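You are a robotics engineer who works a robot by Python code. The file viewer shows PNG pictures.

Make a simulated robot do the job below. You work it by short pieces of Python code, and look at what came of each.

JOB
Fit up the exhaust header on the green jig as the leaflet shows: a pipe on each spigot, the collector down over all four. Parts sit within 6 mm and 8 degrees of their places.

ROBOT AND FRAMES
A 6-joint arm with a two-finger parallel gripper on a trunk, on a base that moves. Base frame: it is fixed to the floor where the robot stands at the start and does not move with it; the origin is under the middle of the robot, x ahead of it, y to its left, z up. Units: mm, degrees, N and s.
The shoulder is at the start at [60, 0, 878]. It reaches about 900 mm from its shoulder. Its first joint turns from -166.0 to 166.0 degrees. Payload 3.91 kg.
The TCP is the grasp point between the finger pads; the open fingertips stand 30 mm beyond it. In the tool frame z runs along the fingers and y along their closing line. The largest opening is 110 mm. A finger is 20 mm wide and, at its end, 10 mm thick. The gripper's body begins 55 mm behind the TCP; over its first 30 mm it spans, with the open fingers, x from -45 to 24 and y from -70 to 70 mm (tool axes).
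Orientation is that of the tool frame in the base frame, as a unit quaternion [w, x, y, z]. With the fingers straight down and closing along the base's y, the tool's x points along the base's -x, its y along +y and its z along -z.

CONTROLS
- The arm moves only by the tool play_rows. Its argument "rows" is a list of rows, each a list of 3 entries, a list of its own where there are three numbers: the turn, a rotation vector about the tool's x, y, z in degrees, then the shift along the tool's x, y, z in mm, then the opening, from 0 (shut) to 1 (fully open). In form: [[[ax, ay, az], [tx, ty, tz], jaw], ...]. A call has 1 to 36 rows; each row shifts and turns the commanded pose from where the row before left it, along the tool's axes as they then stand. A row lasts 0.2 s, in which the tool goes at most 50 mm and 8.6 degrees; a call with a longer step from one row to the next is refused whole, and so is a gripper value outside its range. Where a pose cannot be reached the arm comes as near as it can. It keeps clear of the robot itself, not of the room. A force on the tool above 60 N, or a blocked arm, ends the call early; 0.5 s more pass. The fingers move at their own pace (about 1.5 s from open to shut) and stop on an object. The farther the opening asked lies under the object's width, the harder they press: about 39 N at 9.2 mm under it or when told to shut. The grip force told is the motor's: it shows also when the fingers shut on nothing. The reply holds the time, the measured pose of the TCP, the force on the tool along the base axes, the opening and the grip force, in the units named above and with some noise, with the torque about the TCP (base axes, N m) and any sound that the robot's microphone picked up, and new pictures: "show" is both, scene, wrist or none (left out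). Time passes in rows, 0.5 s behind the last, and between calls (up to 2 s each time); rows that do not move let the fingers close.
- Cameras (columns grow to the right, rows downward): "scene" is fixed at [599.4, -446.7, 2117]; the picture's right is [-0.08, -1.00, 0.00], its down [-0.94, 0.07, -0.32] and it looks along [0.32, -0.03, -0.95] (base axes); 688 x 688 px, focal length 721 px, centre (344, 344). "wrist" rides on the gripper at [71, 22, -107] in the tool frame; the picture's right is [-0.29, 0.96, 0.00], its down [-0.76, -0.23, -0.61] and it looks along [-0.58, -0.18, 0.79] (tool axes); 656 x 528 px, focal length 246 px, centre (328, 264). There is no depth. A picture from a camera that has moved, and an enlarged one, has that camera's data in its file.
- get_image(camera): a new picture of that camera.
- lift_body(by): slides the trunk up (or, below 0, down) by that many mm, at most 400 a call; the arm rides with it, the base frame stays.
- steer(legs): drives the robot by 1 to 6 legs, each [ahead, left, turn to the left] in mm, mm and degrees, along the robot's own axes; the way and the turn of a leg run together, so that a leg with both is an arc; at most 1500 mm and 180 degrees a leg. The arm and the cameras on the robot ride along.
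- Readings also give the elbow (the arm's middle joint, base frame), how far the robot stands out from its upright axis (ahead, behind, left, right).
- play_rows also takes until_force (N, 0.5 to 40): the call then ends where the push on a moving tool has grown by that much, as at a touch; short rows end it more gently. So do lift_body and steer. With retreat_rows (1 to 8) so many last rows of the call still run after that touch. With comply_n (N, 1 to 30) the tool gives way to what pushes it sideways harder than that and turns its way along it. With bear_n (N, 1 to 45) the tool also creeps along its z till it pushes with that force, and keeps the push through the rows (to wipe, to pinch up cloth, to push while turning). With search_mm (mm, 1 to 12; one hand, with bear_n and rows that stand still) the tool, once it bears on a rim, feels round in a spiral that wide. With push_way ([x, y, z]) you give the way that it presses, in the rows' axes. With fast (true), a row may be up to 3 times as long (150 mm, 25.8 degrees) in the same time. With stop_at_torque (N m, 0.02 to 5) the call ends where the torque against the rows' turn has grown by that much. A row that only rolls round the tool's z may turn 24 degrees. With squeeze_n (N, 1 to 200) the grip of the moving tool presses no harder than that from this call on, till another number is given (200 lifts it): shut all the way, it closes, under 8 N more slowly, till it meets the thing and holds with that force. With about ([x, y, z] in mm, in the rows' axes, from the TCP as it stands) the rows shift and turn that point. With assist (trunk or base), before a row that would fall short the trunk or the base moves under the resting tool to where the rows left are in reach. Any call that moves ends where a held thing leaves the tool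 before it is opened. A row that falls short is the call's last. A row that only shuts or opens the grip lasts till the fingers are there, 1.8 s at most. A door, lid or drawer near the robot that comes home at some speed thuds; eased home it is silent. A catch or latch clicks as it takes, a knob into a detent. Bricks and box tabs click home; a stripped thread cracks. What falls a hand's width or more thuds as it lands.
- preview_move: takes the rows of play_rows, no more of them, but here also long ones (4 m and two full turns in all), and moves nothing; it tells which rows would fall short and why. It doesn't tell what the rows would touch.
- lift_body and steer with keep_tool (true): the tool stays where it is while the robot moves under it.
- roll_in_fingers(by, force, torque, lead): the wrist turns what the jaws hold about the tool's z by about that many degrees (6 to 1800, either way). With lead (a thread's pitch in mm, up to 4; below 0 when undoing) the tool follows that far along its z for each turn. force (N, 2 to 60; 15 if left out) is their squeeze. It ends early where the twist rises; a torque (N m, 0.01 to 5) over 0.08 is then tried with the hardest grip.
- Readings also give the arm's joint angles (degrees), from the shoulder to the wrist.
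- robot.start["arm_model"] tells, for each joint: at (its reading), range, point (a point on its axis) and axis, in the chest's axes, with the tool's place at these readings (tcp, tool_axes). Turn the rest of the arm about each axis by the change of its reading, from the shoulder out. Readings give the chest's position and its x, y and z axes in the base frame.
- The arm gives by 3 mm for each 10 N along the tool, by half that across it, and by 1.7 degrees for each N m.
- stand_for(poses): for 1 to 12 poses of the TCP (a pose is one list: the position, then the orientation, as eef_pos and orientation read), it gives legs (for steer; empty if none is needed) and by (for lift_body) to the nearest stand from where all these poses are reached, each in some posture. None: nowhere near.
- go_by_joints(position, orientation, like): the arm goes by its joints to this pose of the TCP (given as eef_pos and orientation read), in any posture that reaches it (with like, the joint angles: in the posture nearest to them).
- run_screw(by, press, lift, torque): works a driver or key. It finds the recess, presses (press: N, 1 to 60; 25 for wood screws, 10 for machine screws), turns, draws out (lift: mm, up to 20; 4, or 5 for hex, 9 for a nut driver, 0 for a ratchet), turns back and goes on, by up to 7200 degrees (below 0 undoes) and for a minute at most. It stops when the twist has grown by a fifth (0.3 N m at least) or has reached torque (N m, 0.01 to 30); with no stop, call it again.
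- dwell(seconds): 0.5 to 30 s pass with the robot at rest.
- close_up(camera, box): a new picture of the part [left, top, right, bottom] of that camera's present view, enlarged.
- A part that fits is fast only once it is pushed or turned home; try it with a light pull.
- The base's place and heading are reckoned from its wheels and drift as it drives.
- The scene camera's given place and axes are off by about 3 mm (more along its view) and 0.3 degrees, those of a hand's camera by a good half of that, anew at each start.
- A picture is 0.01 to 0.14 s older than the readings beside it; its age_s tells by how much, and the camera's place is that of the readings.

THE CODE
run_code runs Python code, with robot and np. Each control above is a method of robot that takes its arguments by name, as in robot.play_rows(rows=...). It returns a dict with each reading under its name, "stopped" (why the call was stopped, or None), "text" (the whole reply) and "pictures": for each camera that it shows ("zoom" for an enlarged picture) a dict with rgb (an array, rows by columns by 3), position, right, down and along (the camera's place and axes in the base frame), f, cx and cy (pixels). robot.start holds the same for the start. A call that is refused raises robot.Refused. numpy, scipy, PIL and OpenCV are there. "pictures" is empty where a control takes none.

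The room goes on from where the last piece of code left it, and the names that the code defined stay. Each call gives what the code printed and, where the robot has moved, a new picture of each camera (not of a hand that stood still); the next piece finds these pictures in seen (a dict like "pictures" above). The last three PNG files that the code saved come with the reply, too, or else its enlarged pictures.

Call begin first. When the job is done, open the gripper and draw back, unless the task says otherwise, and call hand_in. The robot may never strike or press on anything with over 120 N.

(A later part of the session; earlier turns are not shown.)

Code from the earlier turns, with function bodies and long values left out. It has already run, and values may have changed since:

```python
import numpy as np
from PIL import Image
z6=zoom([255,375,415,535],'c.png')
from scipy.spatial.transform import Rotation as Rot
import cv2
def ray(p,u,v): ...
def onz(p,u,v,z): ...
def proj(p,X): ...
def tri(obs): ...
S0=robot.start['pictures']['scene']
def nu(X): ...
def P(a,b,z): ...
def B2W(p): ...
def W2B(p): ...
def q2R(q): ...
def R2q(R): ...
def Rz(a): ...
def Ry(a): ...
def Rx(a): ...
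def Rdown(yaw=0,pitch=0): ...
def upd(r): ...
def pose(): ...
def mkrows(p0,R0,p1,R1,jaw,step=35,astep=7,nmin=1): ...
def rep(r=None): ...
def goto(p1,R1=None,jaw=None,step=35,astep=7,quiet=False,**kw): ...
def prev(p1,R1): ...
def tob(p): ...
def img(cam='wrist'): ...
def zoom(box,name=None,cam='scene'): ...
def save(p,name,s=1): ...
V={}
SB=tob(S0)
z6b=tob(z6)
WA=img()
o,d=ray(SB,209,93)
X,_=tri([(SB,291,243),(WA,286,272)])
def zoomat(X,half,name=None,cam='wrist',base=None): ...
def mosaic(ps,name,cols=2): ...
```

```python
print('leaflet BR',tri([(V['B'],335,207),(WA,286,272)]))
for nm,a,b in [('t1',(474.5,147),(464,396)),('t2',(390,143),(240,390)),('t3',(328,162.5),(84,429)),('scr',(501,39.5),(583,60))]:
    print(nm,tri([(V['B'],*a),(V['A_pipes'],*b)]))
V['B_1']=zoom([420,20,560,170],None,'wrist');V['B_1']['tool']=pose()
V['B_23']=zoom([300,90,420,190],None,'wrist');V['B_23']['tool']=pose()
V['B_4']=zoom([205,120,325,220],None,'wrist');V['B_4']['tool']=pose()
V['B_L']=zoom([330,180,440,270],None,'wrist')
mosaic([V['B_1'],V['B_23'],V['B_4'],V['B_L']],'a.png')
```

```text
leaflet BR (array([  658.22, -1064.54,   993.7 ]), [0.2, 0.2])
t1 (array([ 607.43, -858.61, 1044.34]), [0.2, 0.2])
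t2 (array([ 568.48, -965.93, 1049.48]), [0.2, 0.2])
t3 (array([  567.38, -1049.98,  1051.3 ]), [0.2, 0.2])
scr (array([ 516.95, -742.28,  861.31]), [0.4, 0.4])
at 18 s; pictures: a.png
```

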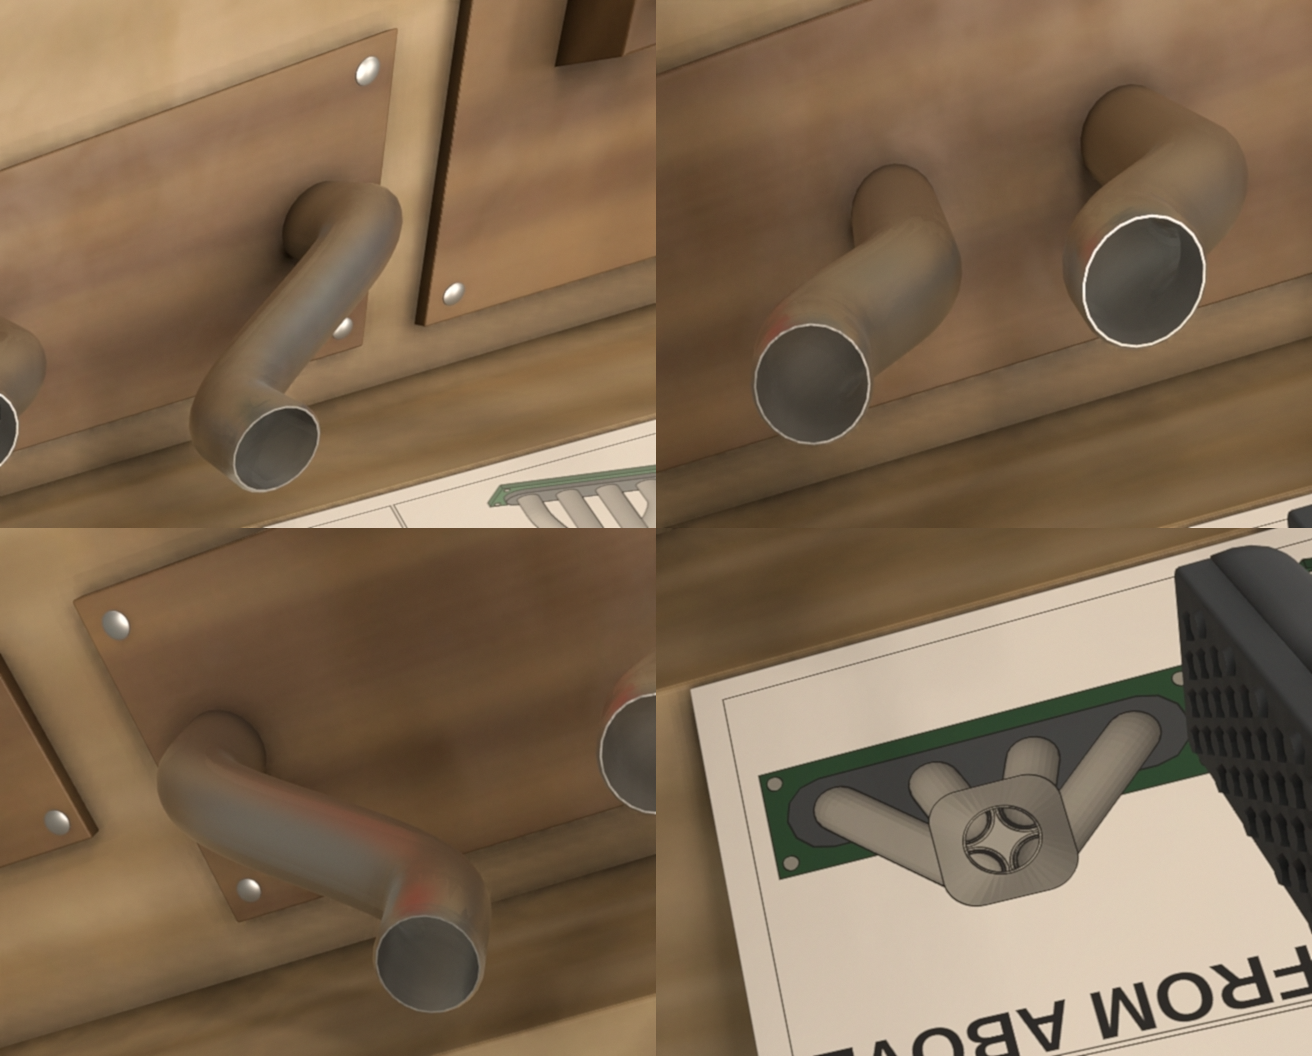

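```python
FE={'t1':[607.4,-858.6,1046],'t2':[568.5,-965.9,1049],'t3':[567.4,-1050,1050],'t4':list(onz(V['B'],284,202,1050))}
for nm,b in [('s1',(525,210)),('s2',(386,259)),('s3',(256,307)),('s4',(130,351))]:
    FE[nm]=list(onz(V['A_jig'],*b,895))
print({k:np.array(v) for k,v in FE.items()})
# gripper mask in the wrist picture (open jaws)
gm=np.zeros((528,656),np.uint8)
cv2.fillPoly(gm,[np.array([(40,528),(120,385),(155,325),(205,265),(238,232),(260,258),(240,310),(450,268),(415,225),(415,180),(440,180),(530,250),(556,270),(560,320),(656,440),(656,528)])],1)
OBS=[]
def survey(tag,keys=None,half=30):
    base=img();base['tool']=pose();V[tag]=base;out=[]
    for k in keys or FE:
        X=np.array(FE[k]);c=proj(base,X);d=(X-base['position'])@base['along']
        m=20*base['f']/d
        if d<30 or not(m<c[0]<656-m and m<c[1]<528-m): continue
        if gm[int(c[1]-m):int(c[1]+m),int(c[0]-m):int(c[0]+m)].any(): continue
        z=zoomat(X,half,base=base);z['key']=k;z['tag']=tag;OBS.append(z);out.append(z)
    print(tag,[z['key'] for z in out]);return out
o=survey('B')
goto([520,-830,1220],Rdown(0));o+=survey('C')
goto([500,-1130,1220],Rdown(0));o+=survey('D')
goto([450,-950,1200],Rdown(0));o+=survey('E')
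mosaic([dict(rgb=cv2.resize(z['rgb'],(328,264),interpolation=cv2.INTER_AREA)) for z in o],'a.png',5)
```

```text
{'t1': array([ 607.4, -858.6, 1046. ]), 't2': array([ 568.5, -965.9, 1049. ]), 't3': array([  567.4, -1050. ,  1050. ]), 't4': array([  602.86, -1129.45,  1050.  ]), 's1': array([ 359.16, -791.78,  895.  ]), 's2': array([ 358.16, -853.15,  895.  ]), 's3': array([ 357.93, -913.72,  895.  ]), 's4': array([ 356.81, -975.09,  895.  ])}
B ['t1', 't2', 't3', 't4']
t 20.6 p [ 523.33 -831.14 1218.7 ] yaw,pitch,roll [-0.04  0.18  0.18] F [-0.57  0.72 -0.5 ] T [ 0.01 -0.03  0.03] w 109.9 gf 0.0 stop None
    joint angles: [-16.6, 33.9, 0.0, 45.7, 0.2, 100.2, 17.2] | joints allow a turn about the tool's z of: [150.0, -190.0]
C ['t1', 't3', 't4', 's3', 's4']
t 23.5 p [  496.3  -1127.04  1220.7 ] yaw,pitch,roll [-0.15 -0.22  0.08] F [0.11 0.3  0.4 ] T [0.   0.   0.03] w 109.9 gf 0.2 stop None
    joint angles: [17.7, 29.1, 0.0, 52.7, 0.0, 98.5, -17.2] | joints allow a turn about the tool's z of: [190.0, -150.0]
D ['t1', 't4']
t 25.8 p [ 448.93 -953.61 1201.5 ] yaw,pitch,roll [-0.25 -0.04 -0.11] F [-0.7  -0.07 -0.3 ] T [0.05 0.03 0.03] w 109.9 gf 0.1 stop None
    joint angles: [-3.7, 17.8, 0.0, 71.3, -0.1, 90.8, 4.2] | joints allow a turn about the tool's z of: [160.0, -170.0]
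E ['t2', 't3', 's2', 's3', 's4']
at 26 s; pictures: scene, wrist, a.png
```

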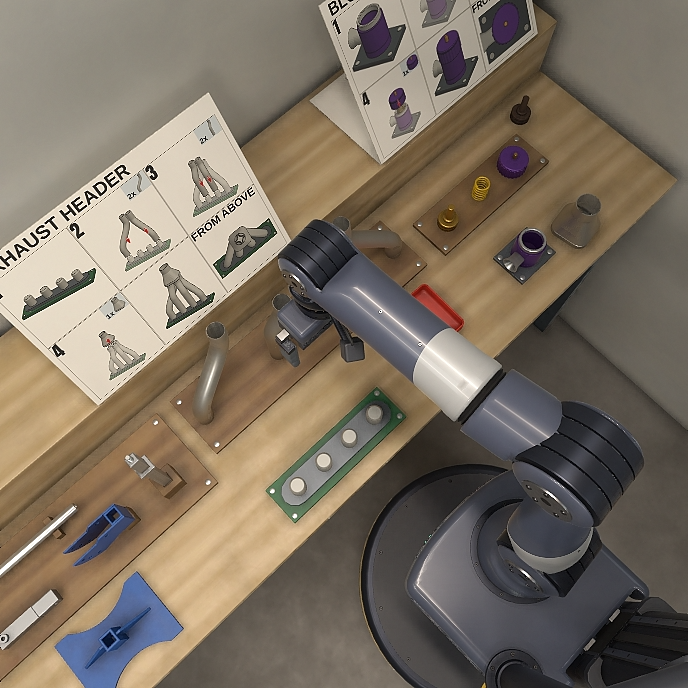

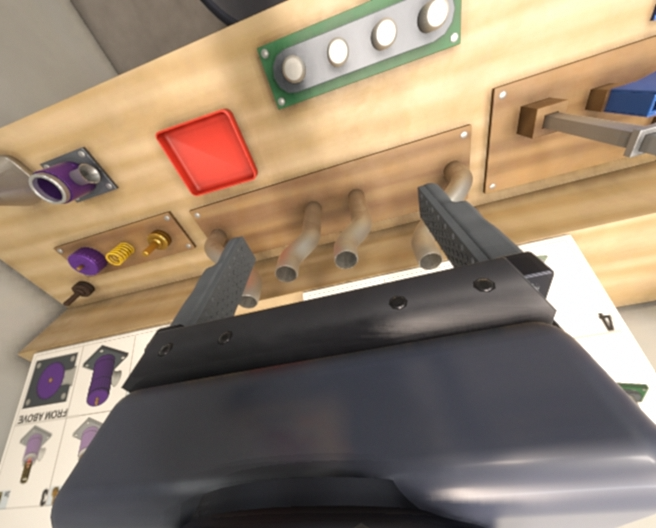

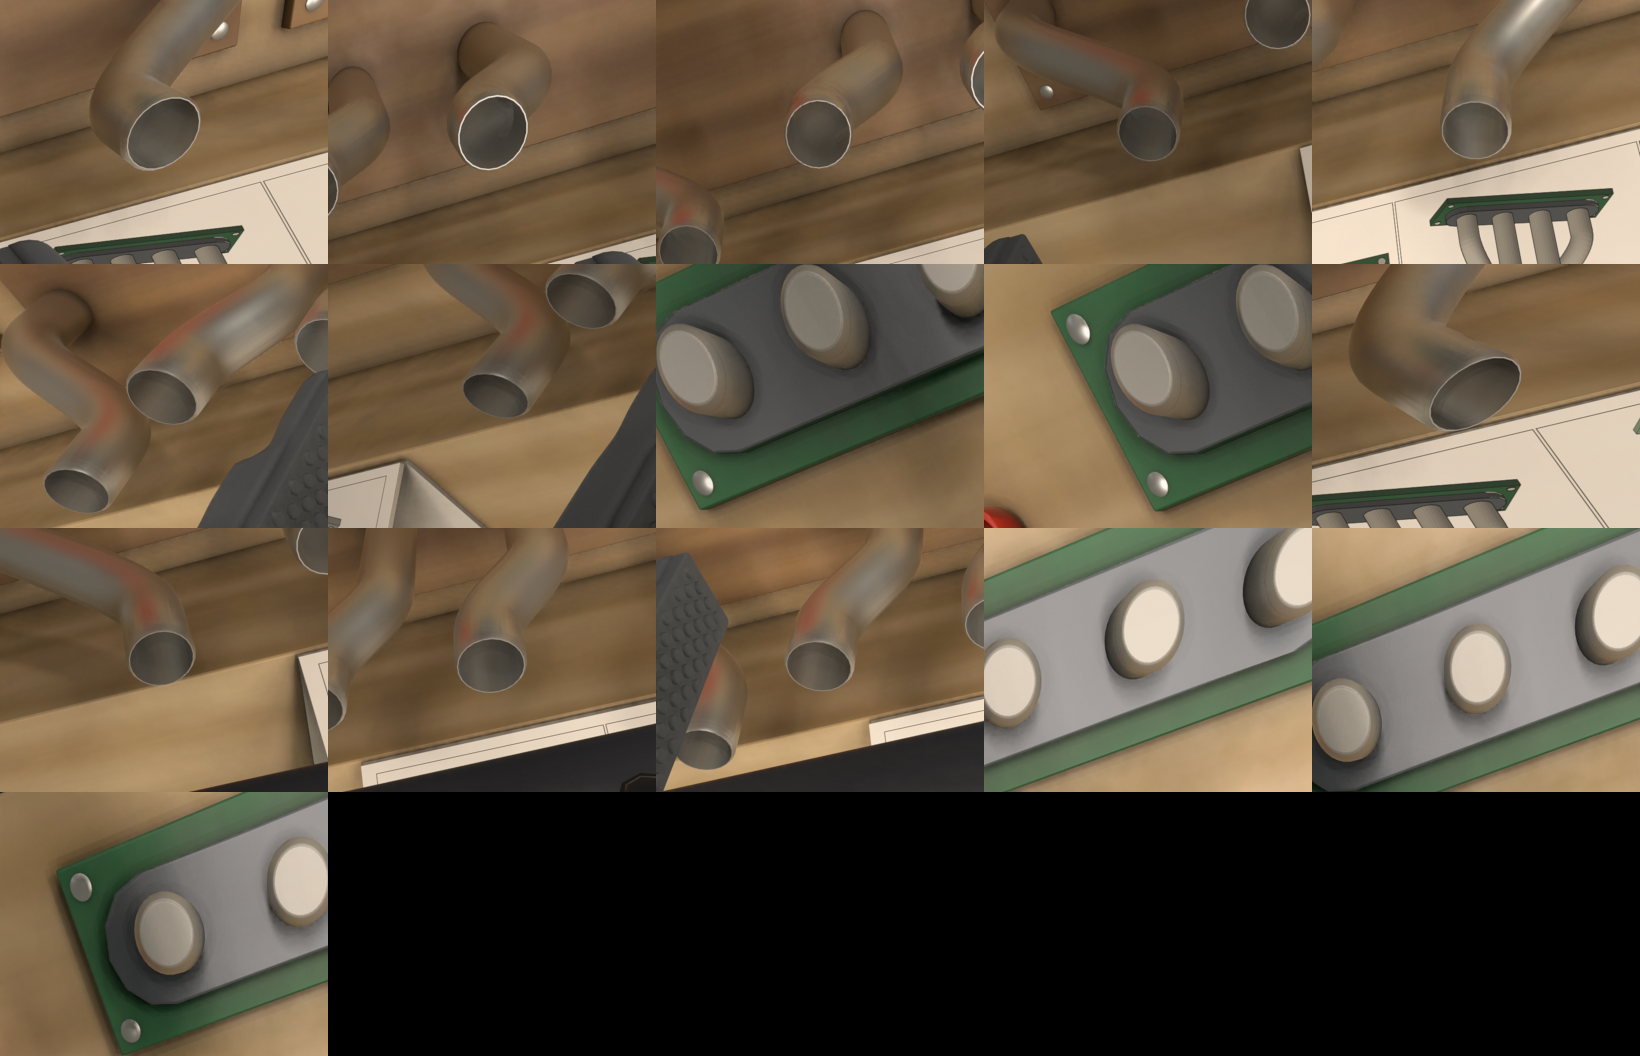

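```python
o=[]
goto([400,-880,1150],Rdown(0));o+=survey('F')
goto([420,-900,1170],Rdown(80));o+=survey('G')
goto([500,-1000,1220],Rdown(80));o+=survey('H')
goto([500,-960,1220],Rdown(-90));o+=survey('I')
goto([400,-900,1170],Rdown(-90));o+=survey('J')
goto([400,-900,1170],Rdown(-150));o+=survey('K')
mosaic([dict(rgb=cv2.resize(z['rgb'],(246,198),interpolation=cv2.INTER_AREA)) for z in o],'a.png',6)
```

```text
t 26.9 p [ 403.49 -875.72 1150.5 ] yaw,pitch,roll [-0.25  0.07 -0.15] F [ 0.72 -0.07 -0.5 ] T [ 0.02 -0.03  0.01] w 109.9 gf 0.1 stop None
    joint angles: [-15.7, 13.9, 0.0, 84.8, -0.3, 81.2, 16.2] | joints allow a turn about the tool's z of: [150.0, -180.0]
F ['s1', 's2', 's3', 's4']
t 29.7 p [ 420.14 -902.27 1167.2 ] yaw,pitch,roll [80.44 -0.    0.  ] F [ 0.12 -0.49  0.6 ] T [-0.01 -0.02  0.01] w 109.9 gf 0.1 stop None
    joint angles: [-11.4, 15.1, 0.0, 80.3, 0.0, 84.7, -68.6] | joints allow a turn about the tool's z of: [240.0, -100.0]
G ['t2', 't3', 's1', 's2', 's3', 's4']
t 31.1 p [  498.69 -1002.87  1220.7 ] yaw,pitch,roll [80.19 -0.    0.  ] F [1.01 0.6  0.1 ] T [ 0.02  0.02 -0.04] w 109.9 gf 0.0 stop None
    joint angles: [2.8, 25.7, 0.0, 57.5, 0.0, 96.8, -82.6] | joints allow a turn about the tool's z of: [250.0, -90.0]
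H ['t2', 't3', 't4', 's3', 's4']
t 36.5 p [ 500.19 -958.09 1219.3 ] yaw,pitch,roll [-90.23  -0.1   -0.05] F [ 0.62 -0.51  0.9 ] T [ 0.03 -0.01 -0.01] w 109.9 gf 0.0 stop None
    joint angles: [-2.7, 26.1, 0.0, 56.9, 0.2, 97.1, 93.3] | joints allow a turn about the tool's z of: [70.0, -260.0]
I ['t2', 's1', 's2', 's3', 's4']
t 37.8 p [ 400.31 -900.76 1170.7 ] yaw,pitch,roll [-90.12   0.1    0.05] F [ 0.15 -0.13 -0.5 ] T [ 0.02 -0.    0.01] w 109.9 gf 0.2 stop None
    joint angles: [-12.2, 12.0, 0.0, 83.3, -0.1, 84.5, 102.8] | joints allow a turn about the tool's z of: [70.0, -270.0]
J ['t2', 's1', 's2', 's3', 's4']
t 39.9 p [ 400.46 -897.27 1169.4 ] yaw,pitch,roll [-149.92   -0.19    0.13] F [-0.39  0.32 -0.1 ] T [-0.02 -0.02  0.03] w 109.9 gf 0.2 stop None
    joint angles: [-12.6, 12.0, 0.0, 83.4, -0.1, 84.4, 162.9] | joints allow a turn about the tool's z of: [10.0, -330.0]
K ['s1', 's2', 's3', 's4']
at 40 s; pictures: scene, wrist, a.png
```

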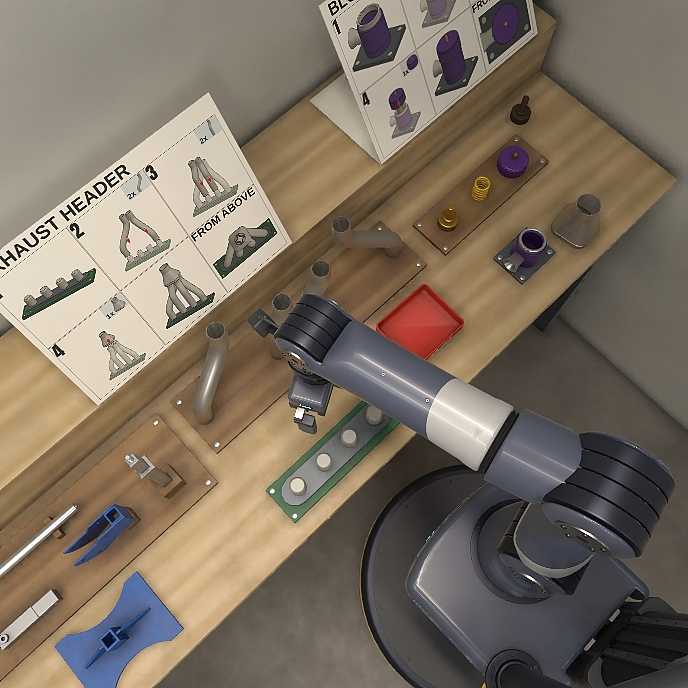

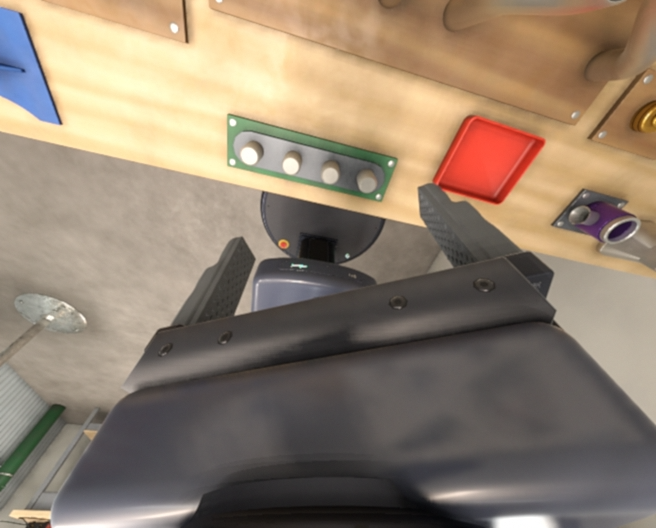

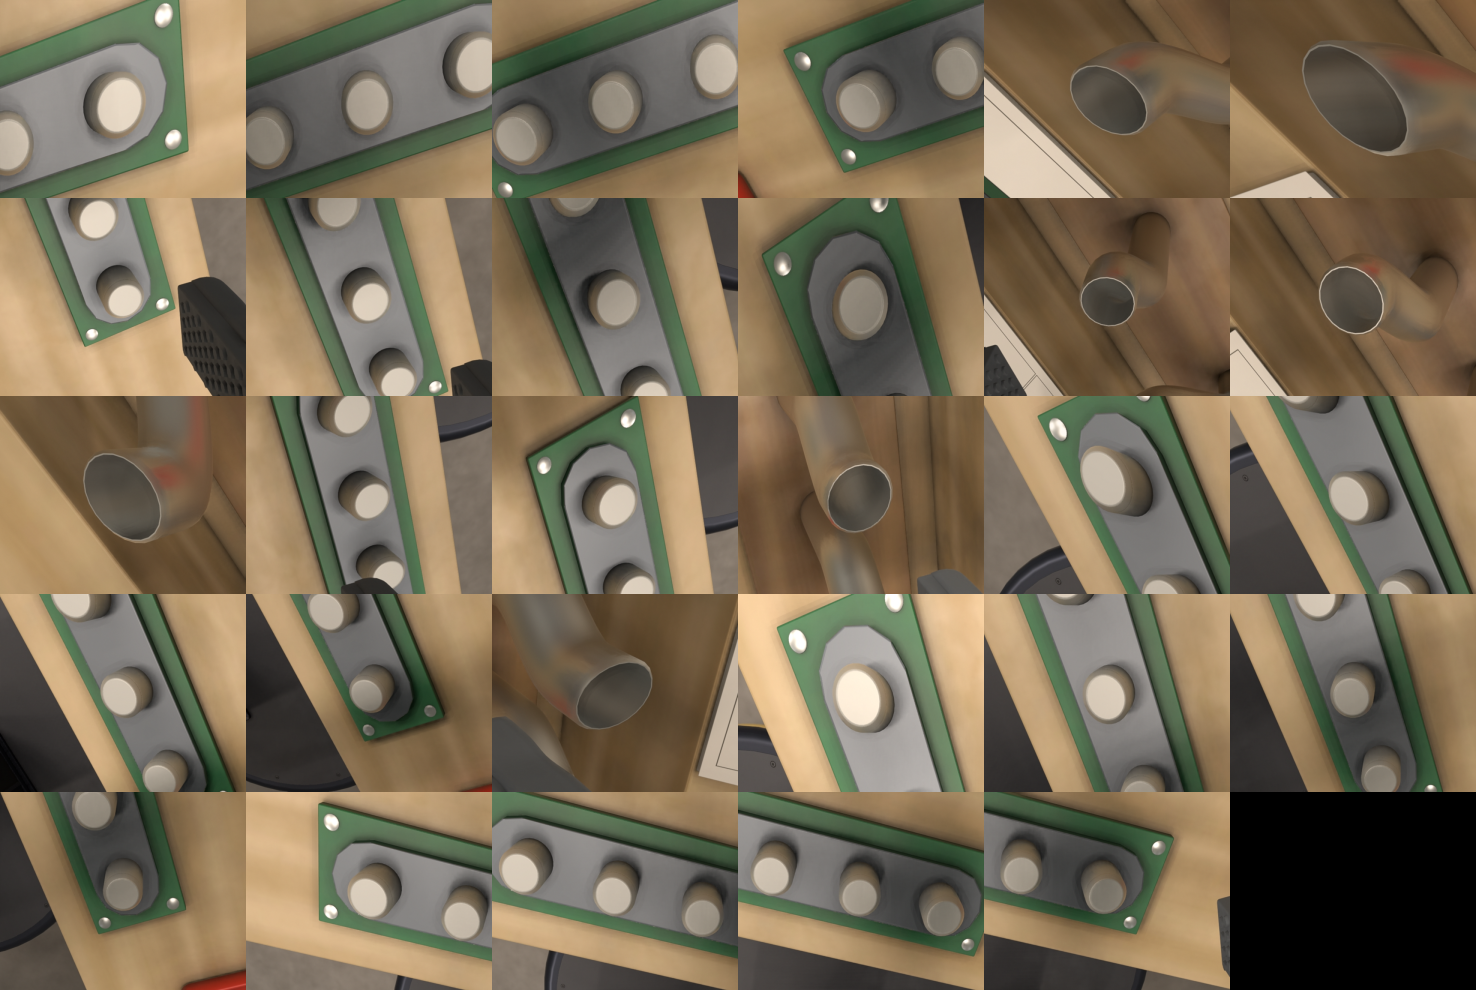

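```python
from scipy.ndimage import map_coordinates,gaussian_filter
from scipy.optimize import minimize,least_squares
AN=np.linspace(0,2*np.pi,96,endpoint=False)
def circ(c,r,an=AN): return np.stack([c[0]+r*np.cos(an),c[1]+r*np.sin(an),np.full(len(an),c[2])],-1)
def fitcirc(p,c0,r0,mode,srch=5,rr=1.0):
    g=gaussian_filter(np.log(p['rgb'].astype(float).mean(2)+10),1.0)
    def S(c,r):
        uv=proj(p,circ(c,r));return map_coordinates(g,[uv[:,1]-0.5,uv[:,0]-0.5],order=1,mode='nearest')
    def score(x):
        c=[x[0],x[1],c0[2]];r=x[2]
        if mode=='ridge': v=2*S(c,r)-S(c,r-0.9)-S(c,r+0.9)
        elif mode=='edge': v=S(c,r-0.5)-S(c,r+0.5)
        elif mode=='nedge': v=S(c,r+0.5)-S(c,r-0.5)
        return -np.mean(np.tanh(v/0.15))
    best=min(((score([c0[0]+dx,c0[1]+dy,r0+dr]),c0[0]+dx,c0[1]+dy,r0+dr) for dx in np.arange(-srch,srch+.1,.5) for dy in np.arange(-srch,srch+.1,.5) for dr in np.arange(-rr,rr+.01,.5)))
    x0=np.array(best[1:])
    res=minimize(score,x0,method='Nelder-Mead',options=dict(initial_simplex=x0+np.vstack([np.zeros(3),0.3*np.eye(3)]),xatol=.01,fatol=1e-4))
    return np.array([res.x[0],res.x[1],c0[2]]),res.x[2],-res.fun
def draw(p,pts,col=(0,255,0),im=None,r=1):
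    im=p['rgb'].copy() if im is None else im
    for u,v in proj(p,np.atleast_2d(pts)):
        if abs(u)<1e4 and abs(v)<1e4: cv2.circle(im,(int(round(u-.5)),int(round(v-.5))),r,col,-1)
    return im
ims=[]
for z in OBS:
    k=z['key'];c,rad,s=fitcirc(z,FE[k],15.5 if k[0]=='t' else 11.5,'ridge' if k[0]=='t' else 'edge',srch=4)
    z['uv']=proj(z,c);z['rad']=rad;z['score']=s;z['c']=c
    print(z['tag'],k,c,round(rad,2),round(s,2))
    u,v=z['uv'].astype(int);im=draw(z,circ(c,rad)[::4],r=2)
    ims.append(dict(rgb=cv2.resize(cv2.getRectSubPix(im,(300,300),(float(u),float(v))),(180,180),interpolation=cv2.INTER_AREA)))
mosaic(ims,'a.png',8)
```

```text
B t1 [ 607.85 -858.63 1046.  ] 14.76 1.0
B t2 [ 569.26 -965.77 1049.  ] 14.65 1.0
B t3 [  568.34 -1050.88  1050.  ] 14.63 1.0
B t4 [  603.99 -1130.01  1050.  ] 14.55 0.99
C t1 [ 607.56 -858.72 1046.  ] 14.51 1.0
C t3 [  568.12 -1051.34  1050.  ] 14.75 0.99
C t4 [  602.96 -1127.36  1050.  ] 14.91 0.79
C s3 [ 356.33 -915.68  895.  ] 11.9 0.85
C s4 [ 355.83 -977.08  895.  ] 11.79 0.91
D t1 [ 606.87 -858.98 1046.  ] 14.8 0.97
D t4 [  602.47 -1130.68  1050.  ] 14.39 0.99
E t2 [ 571.9  -966.84 1049.  ] 14.79 1.0
E t3 [  570.59 -1052.07  1050.  ] 14.8 0.99
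E s2 [ 360.93 -852.43  895.  ] 11.56 0.98
E s3 [ 360.4 -913.7  895. ] 11.56 0.98
E s4 [ 359.76 -975.09  895.  ] 11.79 0.9
F s1 [ 361.42 -793.68  895.  ] 11.53 0.97
F s2 [ 360.89 -854.82  895.  ] 11.61 0.96
F s3 [ 360.26 -916.02  895.  ] 11.82 0.88
F s4 [ 359.93 -977.19  895.  ] 11.8 0.88
G t2 [ 568.41 -964.47 1049.  ] 14.66 1.0
G t3 [  567.01 -1049.1   1050.  ] 14.64 1.0
G s1 [ 359.03 -788.62  895.  ] 11.59 0.95
G s2 [ 358.51 -849.59  895.  ] 11.6 0.98
G s3 [ 357.99 -910.74  895.  ] 11.64 0.94
G s4 [ 357.39 -971.75  895.  ] 11.7 0.88
H t2 [ 569.65 -963.53 1049.  ] 14.69 1.0
H t3 [  568.63 -1048.89  1050.  ] 14.65 1.0
H t4 [  603.72 -1128.59  1050.  ] 14.43 1.0
H s3 [ 357.54 -908.26  895.  ] 11.67 0.96
H s4 [ 357.04 -969.4   895.  ] 11.65 0.97
I t2 [ 567.76 -967.49 1049.  ] 14.63 1.0
I s1 [ 355.38 -793.37  895.  ] 11.69 0.95
I s2 [ 354.96 -854.41  895.  ] 11.71 0.96
I s3 [ 354.47 -915.52  895.  ] 11.75 0.95
I s4 [ 353.88 -976.7   895.  ] 11.87 0.91
J t2 [ 567.84 -967.02 1049.  ] 14.74 1.0
J s1 [ 356.79 -793.46  895.  ] 11.62 0.97
J s2 [ 356.42 -854.76  895.  ] 11.65 0.97
J s3 [ 355.98 -916.02  895.  ] 11.81 0.89
J s4 [ 355.67 -977.17  895.  ] 11.84 0.81
K s1 [ 354.36 -791.45  895.  ] 11.7 0.94
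K s2 [ 353.97 -852.69  895.  ] 11.73 0.95
K s3 [ 353.59 -913.9   895.  ] 11.78 0.91
K s4 [ 353.29 -974.93  895.  ] 11.92 0.71
at 40 s; pictures: a.png
```

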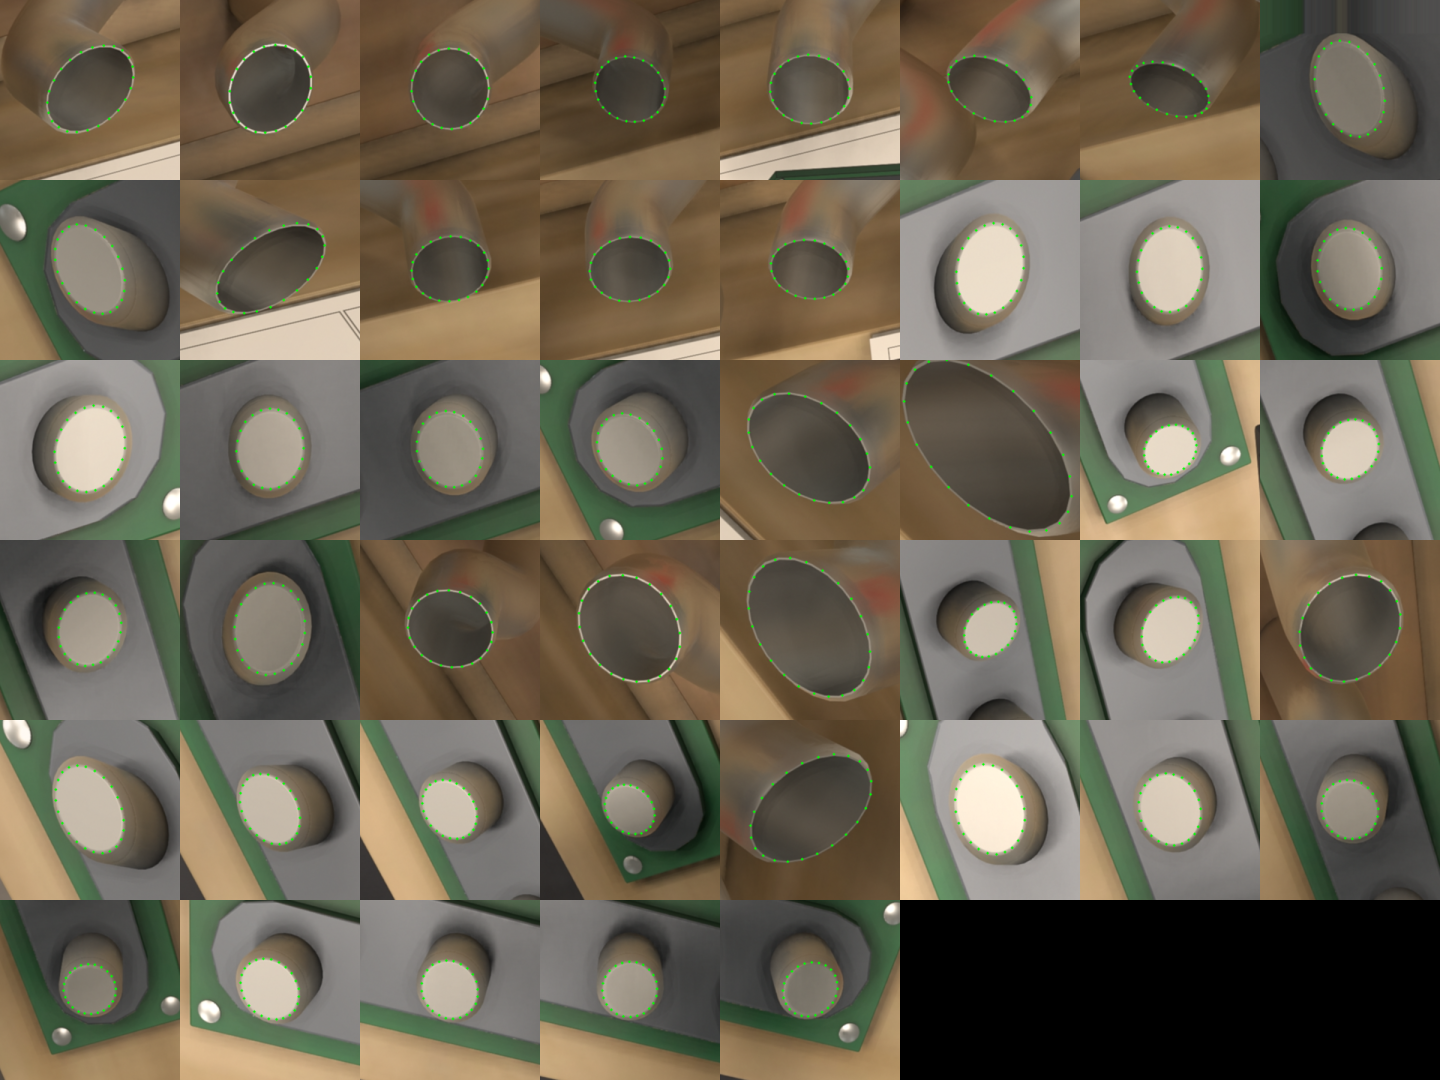

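```python
def camR(p): return np.stack([p['right'],p['down'],p['along']],1)
for t in 'BCDEFGHIJK':
    p=V[t];tp,tR=p['tool'];print(t,tR.T@(p['position']-tp),np.degrees(Rot.from_matrix(tR.T@camR(p)).as_rotvec()))
def corr(p,h):
    q=dict(p);R=camR(p);q['position']=p['position']+R@h[:3]
    R=R@Rot.from_rotvec(np.radians(h[3:6])).as_matrix();q['right'],q['down'],q['along']=R.T;return q
keys=list(FE);use=[z for z in OBS if z['score']>0.8]
def resid(x):
    h=x[:6];X=x[6:].reshape(-1,3);out=[]
    for z in use:
        q=corr(z,h);Xk=X[keys.index(z['key'])];d=(Xk-q['position'])@q['along']
        out+=list((proj(q,Xk)-z['uv'])*d/q['f'])
    return np.r_[out,h[:3]/1.7*0.7,h[3:6]/0.17*0.7]
res=least_squares(resid,np.r_[np.zeros(6),np.array([FE[k] for k in keys]).ravel()],loss='soft_l1')
print(res.x[:6]);print(dict(zip(keys,res.x[6:].reshape(-1,3))))
rr=resid(res.x)[:-6].reshape(-1,2)
for z,e in zip(use,rr): print(z['tag'],z['key'],e,end='; ')
print(rr.std())
```

```text
B [  71.4    20.79 -108.53] [-25.85 -34.65 102.68]
C [  71.34   20.71 -109.77] [-25.58 -34.52 102.71]
D [  72.27   20.22 -108.3 ] [-25.62 -34.72 102.5 ]
E [  70.59   20.81 -108.59] [-25.98 -34.93 102.46]
F [  72.49   19.1  -106.54] [-25.81 -35.   102.44]
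G [  71.58   21.67 -108.3 ] [-25.77 -34.67 102.67]
H [  70.55   20.71 -108.5 ] [-25.78 -34.66 102.61]
I [  71.8    22.62 -108.79] [-25.71 -34.94 102.49]
J [  71.11   21.18 -108.81] [-25.8  -34.61 102.61]
K [  69.13   22.03 -108.82] [-25.89 -34.77 102.56]
[-0.17 -0.71 -0.72  0.09  0.12 -0.08]
{'t1': array([ 605.79, -857.72, 1046.14]), 't2': array([ 567.95, -965.2 , 1050.21]), 't3': array([  567.16, -1049.92,  1050.5 ]), 't4': array([  604.49, -1130.33,  1045.68]), 's1': array([ 358.71, -793.76,  903.14]), 's2': array([ 358.71, -853.66,  903.66]), 's3': array([ 358.2 , -913.42,  904.11]), 's4': array([ 357.92, -973.25,  904.35])}
B t1 [ 0.01 -0.25]; B t2 [0.02 0.6 ]; B t3 [0.2  0.29]; B t4 [0.14 0.12]; C t1 [-0.03 -0.35]; C t3 [0.04 0.13]; C s3 [0.3  1.73]; C s4 [0.57 1.59]; D t1 [0.02 0.69]; D t4 [-0.07  0.57]; E t2 [ 0.09 -1.43]; E t3 [ 0.09 -1.54]; E s2 [-0.36 -1.05]; E s3 [-0.21 -1.33]; E s4 [-0.06 -1.13]; F s1 [ 0.56 -0.76]; F s2 [ 0.51 -0.22]; F s3 [ 0.4  -0.17]; F s4 [ 0.07 -0.14]; G t2 [-0.84  0.59]; G t3 [-0.89  0.27]; G s1 [-0.3   0.26]; G s2 [-0.63  0.36]; G s3 [-0.44  0.38]; G s4 [-0.67  0.21]; H t2 [ 0.12 -0.24]; H t3 [ 0.42 -0.24]; H t4 [ 0.64 -0.32]; H s3 [ 0.24 -0.31]; H s4 [ 0.23 -0.24]; I t2 [-0.4  -0.41]; I s1 [-0.38 -0.18]; I s2 [-0.36 -0.22]; I s3 [-0.72 -0.17]; I s4 [-0.68 -0.15]; J t2 [-0.05  0.42]; J s1 [0.4  1.06]; J s2 [0.44 0.81]; J s3 [0.11 0.83]; J s4 [0.01 1.04]; K s1 [ 0.33 -0.42]; K s2 [ 0.32 -0.51]; K s3 [ 0.24 -0.1 ]; 0.5780529658613877
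at 40 s; pictures: none, as the robot has not moved
```

```python
H=res.x[:6].copy()
FE={k:v for k,v in zip(keys,res.x[6:].reshape(-1,3))}
goto([400,-900,1170],Rdown(0))
for i in range(6):
    p=img();p2=img();tp,tR=pose()
    print(tp,p['position'],p2['position'],tR.T@(p['position']-tp),np.degrees(Rot.from_matrix(tR.T@camR(p)).as_rotvec()))
    r=upd(robot.dwell(seconds=0.5))
r=robot.get_image(camera='wrist');print(r.keys(),r['text'])
print(repr(r['pictures']['wrist']['right'].tolist()))
```

```text
t 44.7 p [ 398.92 -900.4  1169.1 ] yaw,pitch,roll [ 0.11 -0.29 -0.14] F [-1.41 -0.14 -0.1 ] T [ 0.02  0.01 -0.02] w 109.9 gf 0.0 stop None
    joint angles: [-12.2, 12.1, 0.0, 83.5, 0.0, 84.7, 12.5] | joints allow a turn about the tool's z of: [160.0, -180.0]
[ 398.92 -900.4  1169.1 ] [ 327.63 -878.88 1277.1 ] [ 327.63 -878.88 1277.1 ] [  71.8    21.4  -107.69] [-25.97 -34.73 102.68]
[ 399.   -900.47 1169.  ] [ 327.74 -878.59 1278.5 ] [ 327.74 -878.59 1278.5 ] [  71.87   21.43 -109.19] [-25.84 -34.68 102.53]
[ 399.   -900.47 1169.  ] [ 327.81 -878.51 1278.5 ] [ 327.81 -878.51 1278.5 ] [  71.81   21.51 -109.19] [-25.84 -34.7  102.55]
[ 399.   -900.47 1169.  ] [ 327.81 -878.51 1278.5 ] [ 327.81 -878.51 1278.5 ] [  71.81   21.51 -109.19] [-25.84 -34.7  102.55]
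[ 399.   -900.47 1169.  ] [ 327.81 -878.51 1278.5 ] [ 327.81 -878.51 1278.5 ] [  71.81   21.51 -109.19] [-25.84 -34.7  102.55]
[ 399.   -900.47 1169.  ] [ 327.81 -878.51 1278.5 ] [ 327.81 -878.51 1278.5 ] [  71.81   21.51 -109.19] [-25.84 -34.7  102.55]
dict_keys(['stopped', 'text', 'taken', 'pictures']) taken
[-0.3796, 0.9252, -0.0026]
at 48 s; pictures: scene, wrist
```

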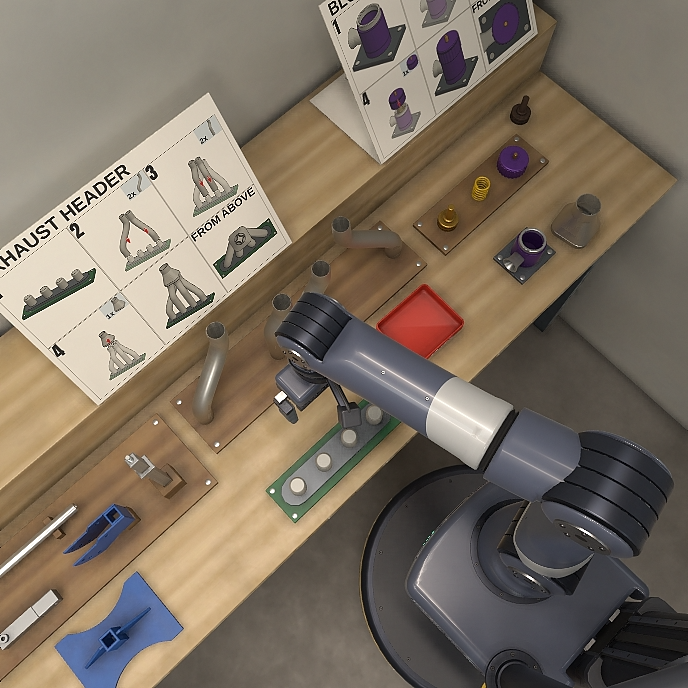

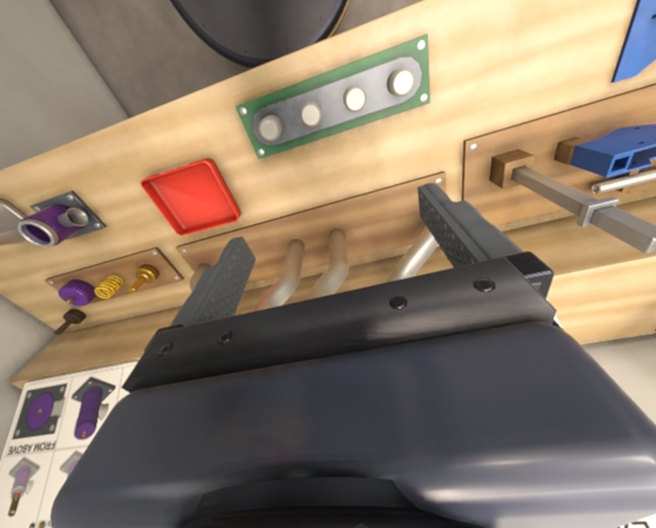

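```python
def settle(s=0.5): return upd(robot.dwell(seconds=s))
_img=img
def cimg():
    p=corr(_img('wrist'),H);p['tool']=pose();return p
def czoom(X,half,base=None,name=None):
    z=zoomat(X,half,name=name,base=base);return corr(z,H)
FB={}
for k,(z,u,v) in dict(b1=(V['B_1'],325,228),b2=(V['B_23'],470,135),b3=(V['B_23'],237,213),b4=(V['B_4'],220,228)).items():
    FB[k]=onz(z,u,v,862);print(k,FB[k])
BO=[]
def surv_b(keys):
    settle();base=cimg()
    for k in keys:
        z=czoom(FB[k]+[0,0,15],45,base);z['key']=k;BO.append(z)
goto([450,-800,1130],Rdown(0));surv_b(['b1','b2'])
goto([470,-980,1130],Rdown(0));surv_b(['b2','b3'])
goto([450,-1200,1130],Rdown(0));surv_b(['b4','b3'])
mosaic(BO,'a.png',3)
```

```text
b1 [ 574.35 -755.86  862.  ]
b2 [ 568.53 -934.91  862.  ]
b3 [  568.22 -1020.44   862.  ]
b4 [  567.39 -1232.67   862.  ]
t 49.0 p [ 448.12 -799.56 1131.3 ] yaw,pitch,roll [-0.15  0.08  0.22] F [-0.22  0.05 -0.5 ] T [-0.   -0.02  0.  ] w 109.9 gf 0.1 stop None
    joint angles: [-23.2, 25.3, 0.0, 73.3, 0.2, 81.3, 23.7] | joints allow a turn about the tool's z of: [140.0, -190.0]
t 51.1 p [ 467.51 -980.96 1128.7 ] yaw,pitch,roll [0.32 0.29 0.14] F [ 0.7   0.07 -0.7 ] T [-0.04  0.02  0.02] w 109.9 gf 0.1 stop None
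    joint angles: [0.2, 22.4, 0.0, 77.8, 0.3, 79.5, -0.3] | joints allow a turn about the tool's z of: [170.0, -170.0]
t 53.8 p [  450.71 -1199.31  1126.8 ] yaw,pitch,roll [-0.15 -0.    0.  ] F [0.13 0.8  0.5 ] T [ 0.02 -0.03  0.03] w 109.9 gf 0.1 stop None
    joint angles: [27.4, 27.8, 0.0, 70.3, 0.0, 81.9, -27.0] | joints allow a turn about the tool's z of: [200.0, -140.0]
at 54 s; pictures: scene, wrist, a.png
```

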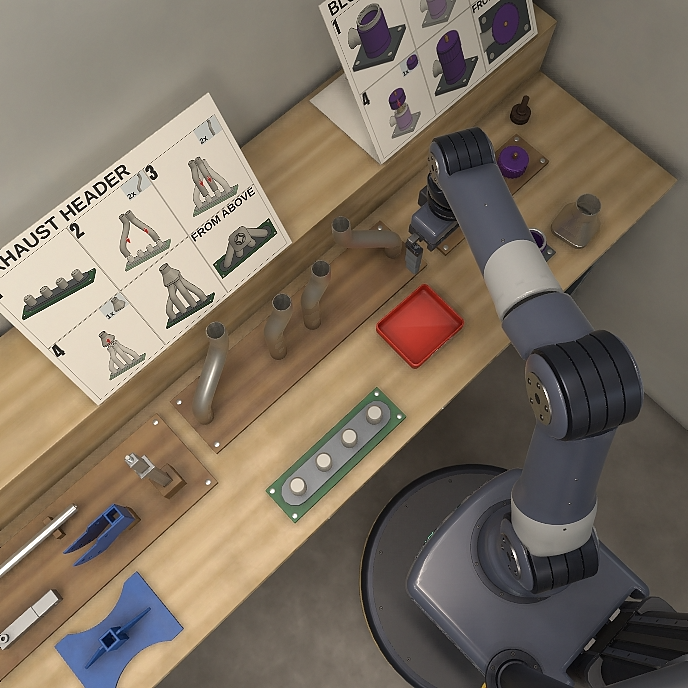

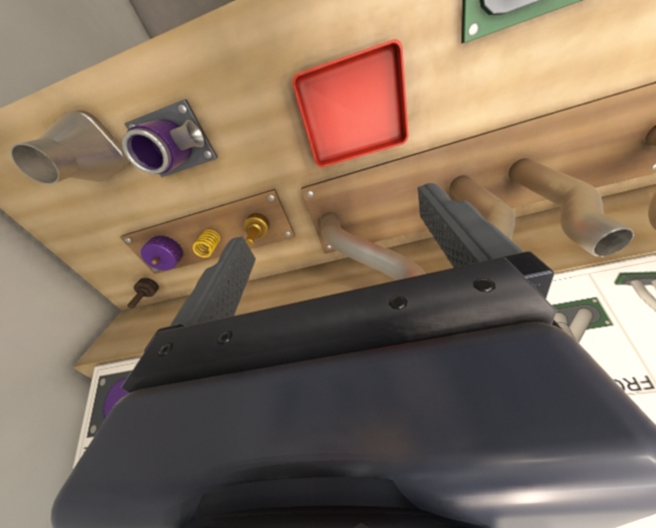

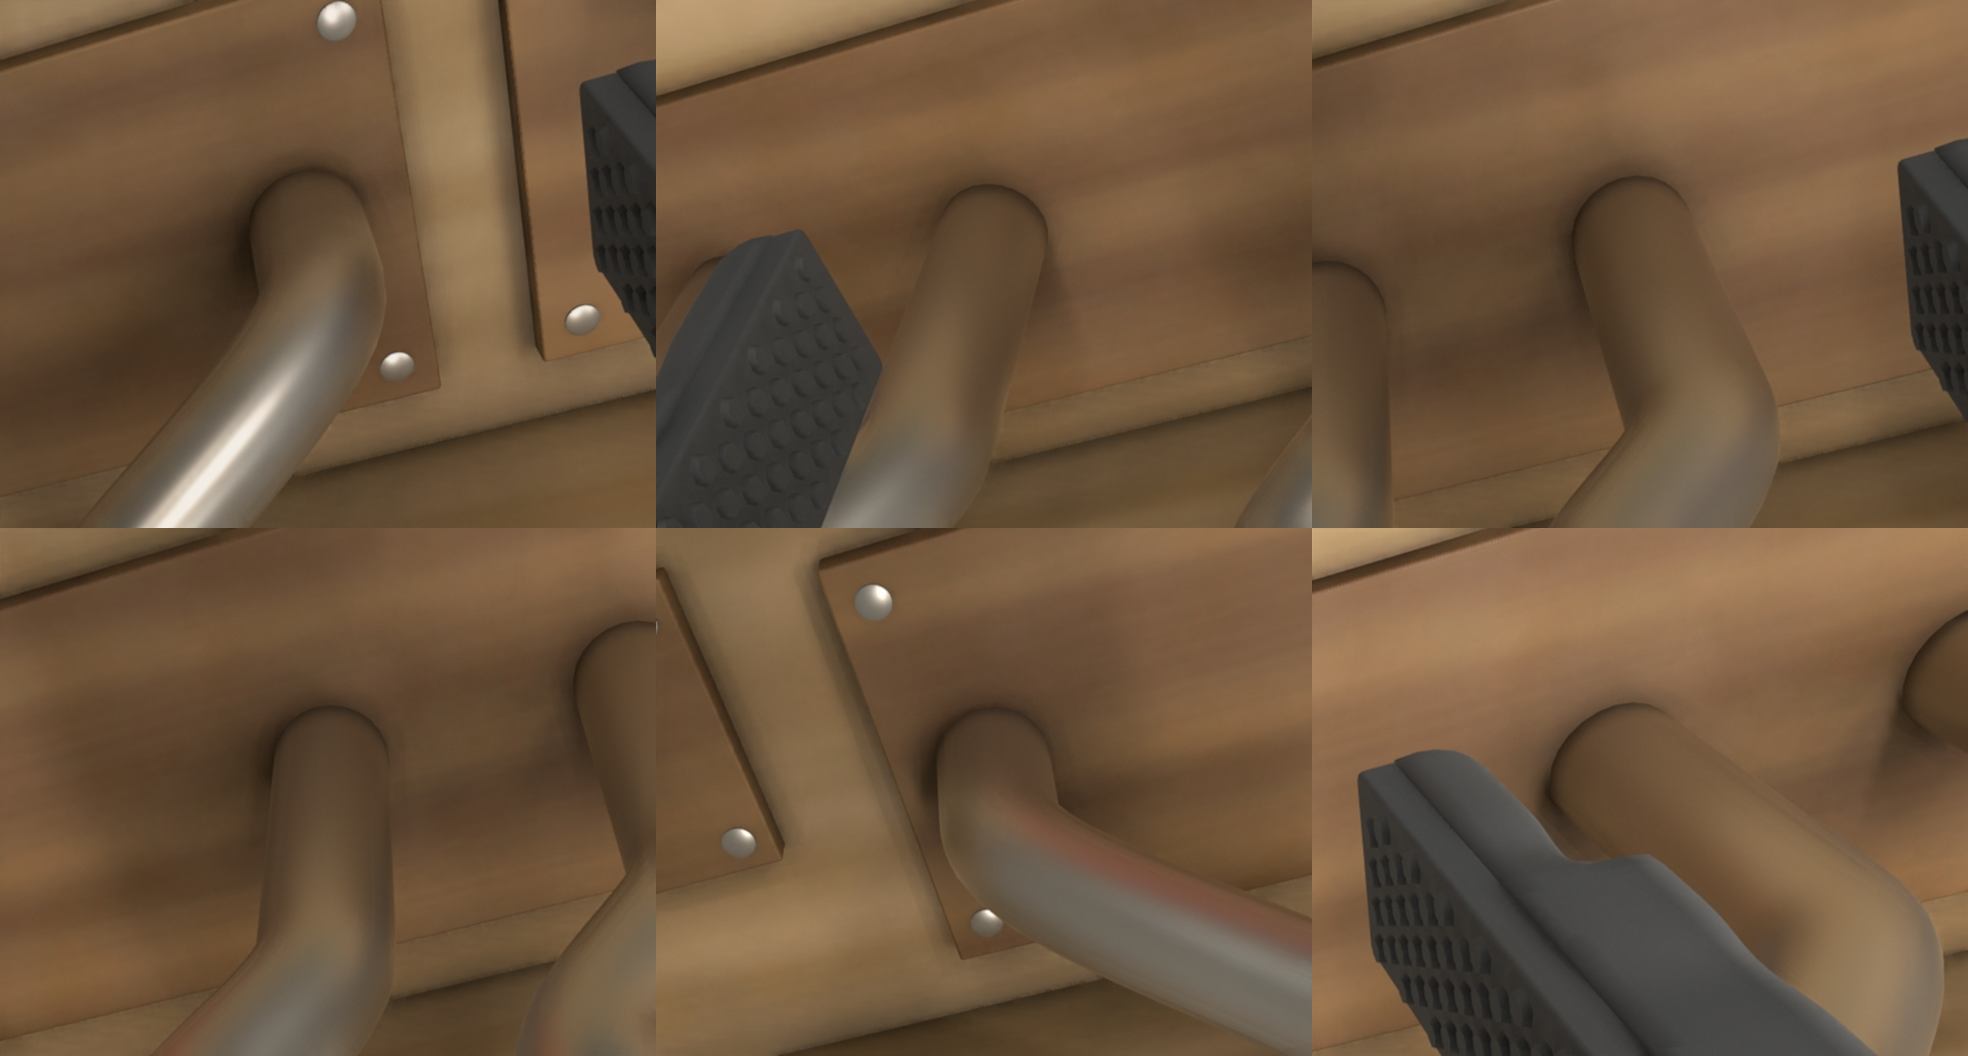

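```python
B1=corr(V['B_1'],H);B4=corr(V['B_4'],H);B23=corr(V['B_23'],H)
print('board corner back L',tri([(BO[0],440,386),(B1,362,345)]))
print('board corner back R',tri([(BO[4],306,431),(B4,238,393)]))
print('board corner front R',tri([(BO[4],164,42),(B4,75,74)]))
def fitarc(p,c0,r=15,srch=7):
    g=gaussian_filter(np.log(p['rgb'].astype(float).mean(2)+10),1.0)
    d=p['position']-c0;a0=np.arctan2(d[1],d[0]);an=a0+np.linspace(-1.35,1.35,50)
    def S(c,r):
        uv=proj(p,circ(c,r,an));return map_coordinates(g,[uv[:,1]-0.5,uv[:,0]-0.5],order=1,mode='nearest')
    def score(x):
        c=[x[0],x[1],c0[2]];v=S(c,r-0.7)+S(c,r+0.7)-2*S(c,r);return -np.mean(np.tanh(v/0.15))
    best=min((score([c0[0]+dx,c0[1]+dy]),c0[0]+dx,c0[1]+dy) for dx in np.arange(-srch,srch+.1,.33) for dy in np.arange(-srch,srch+.1,.33))
    return np.array([best[1],best[2],c0[2]]),-best[0],an
ims=[];bo={}
for k,z in [(z['key'],z) for z in BO]+[('b1',B1),('b2',B23),('b3',B23),('b4',B4)]:
    c,s,an=fitarc(z,FB[k]);print(k,c,round(s,2));bo.setdefault(k,[]).append((z,*proj(z,c)))
    u,v=proj(z,c);ims.append(dict(rgb=cv2.getRectSubPix(draw(z,circ(c,15,an[::5]),r=1),(250,250),(float(u),float(v)))))
mosaic(ims,'a.png',5)
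for k in bo: print(k,tri(bo[k]))
# leaflet, from above: homography by the four screws
src=np.float32([(215,460),(528,203),(567,271),(260,526)])
WJ=[z for z in OBS if z['tag']=='F']
print('jig screws',[onz(corr(V['A_jig'],H),u,v,868) for u,v in [(595,266),(104,437),(52,303),(580,103)]])
```

```text
board corner back L (array([ 632.71, -729.9 ,  859.69]), [0.2, 0.2])
board corner back R (array([  629.62, -1257.92,   860.5 ]), [0.0, 0.0])
board corner front R (array([  501.56, -1256.98,   859.99]), [0.1, 0.1])
b1 [ 567.35 -758.57  862.  ] 0.61
b2 [ 566.81 -933.    862.  ] 0.85
b2 [ 566.15 -934.32  862.  ] 0.9
b3 [  565.51 -1018.86   862.  ] 0.76
b4 [  565.01 -1228.78   862.  ] 0.55
b3 [  566.17 -1020.84   862.  ] 0.77
b1 [ 568.67 -759.89  862.  ] 0.53
b2 [ 566.81 -934.65  862.  ] 0.76
b3 [  566.17 -1018.86   862.  ] 0.79
b4 [  565.34 -1228.45   862.  ] 0.54
b1 (array([ 569.15, -758.33,  858.68]), [0.1, 0.1])
b2 (array([ 567.47, -934.09,  859.66]), [0.5, 0.2, 0.3])
b3 (array([  567.09, -1019.24,   858.95]), [0.2, 0.6, 0.6])
b4 (array([  565.56, -1228.89,   860.8 ]), [0.0, 0.0])
jig screws [array([ 386.52, -758.36,  868.  ]), array([  385.09, -1006.97,   868.  ]), array([  327.53, -1007.16,   868.  ]), array([ 328.98, -758.14,  868.  ])]
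at 54 s; pictures: a.png
```

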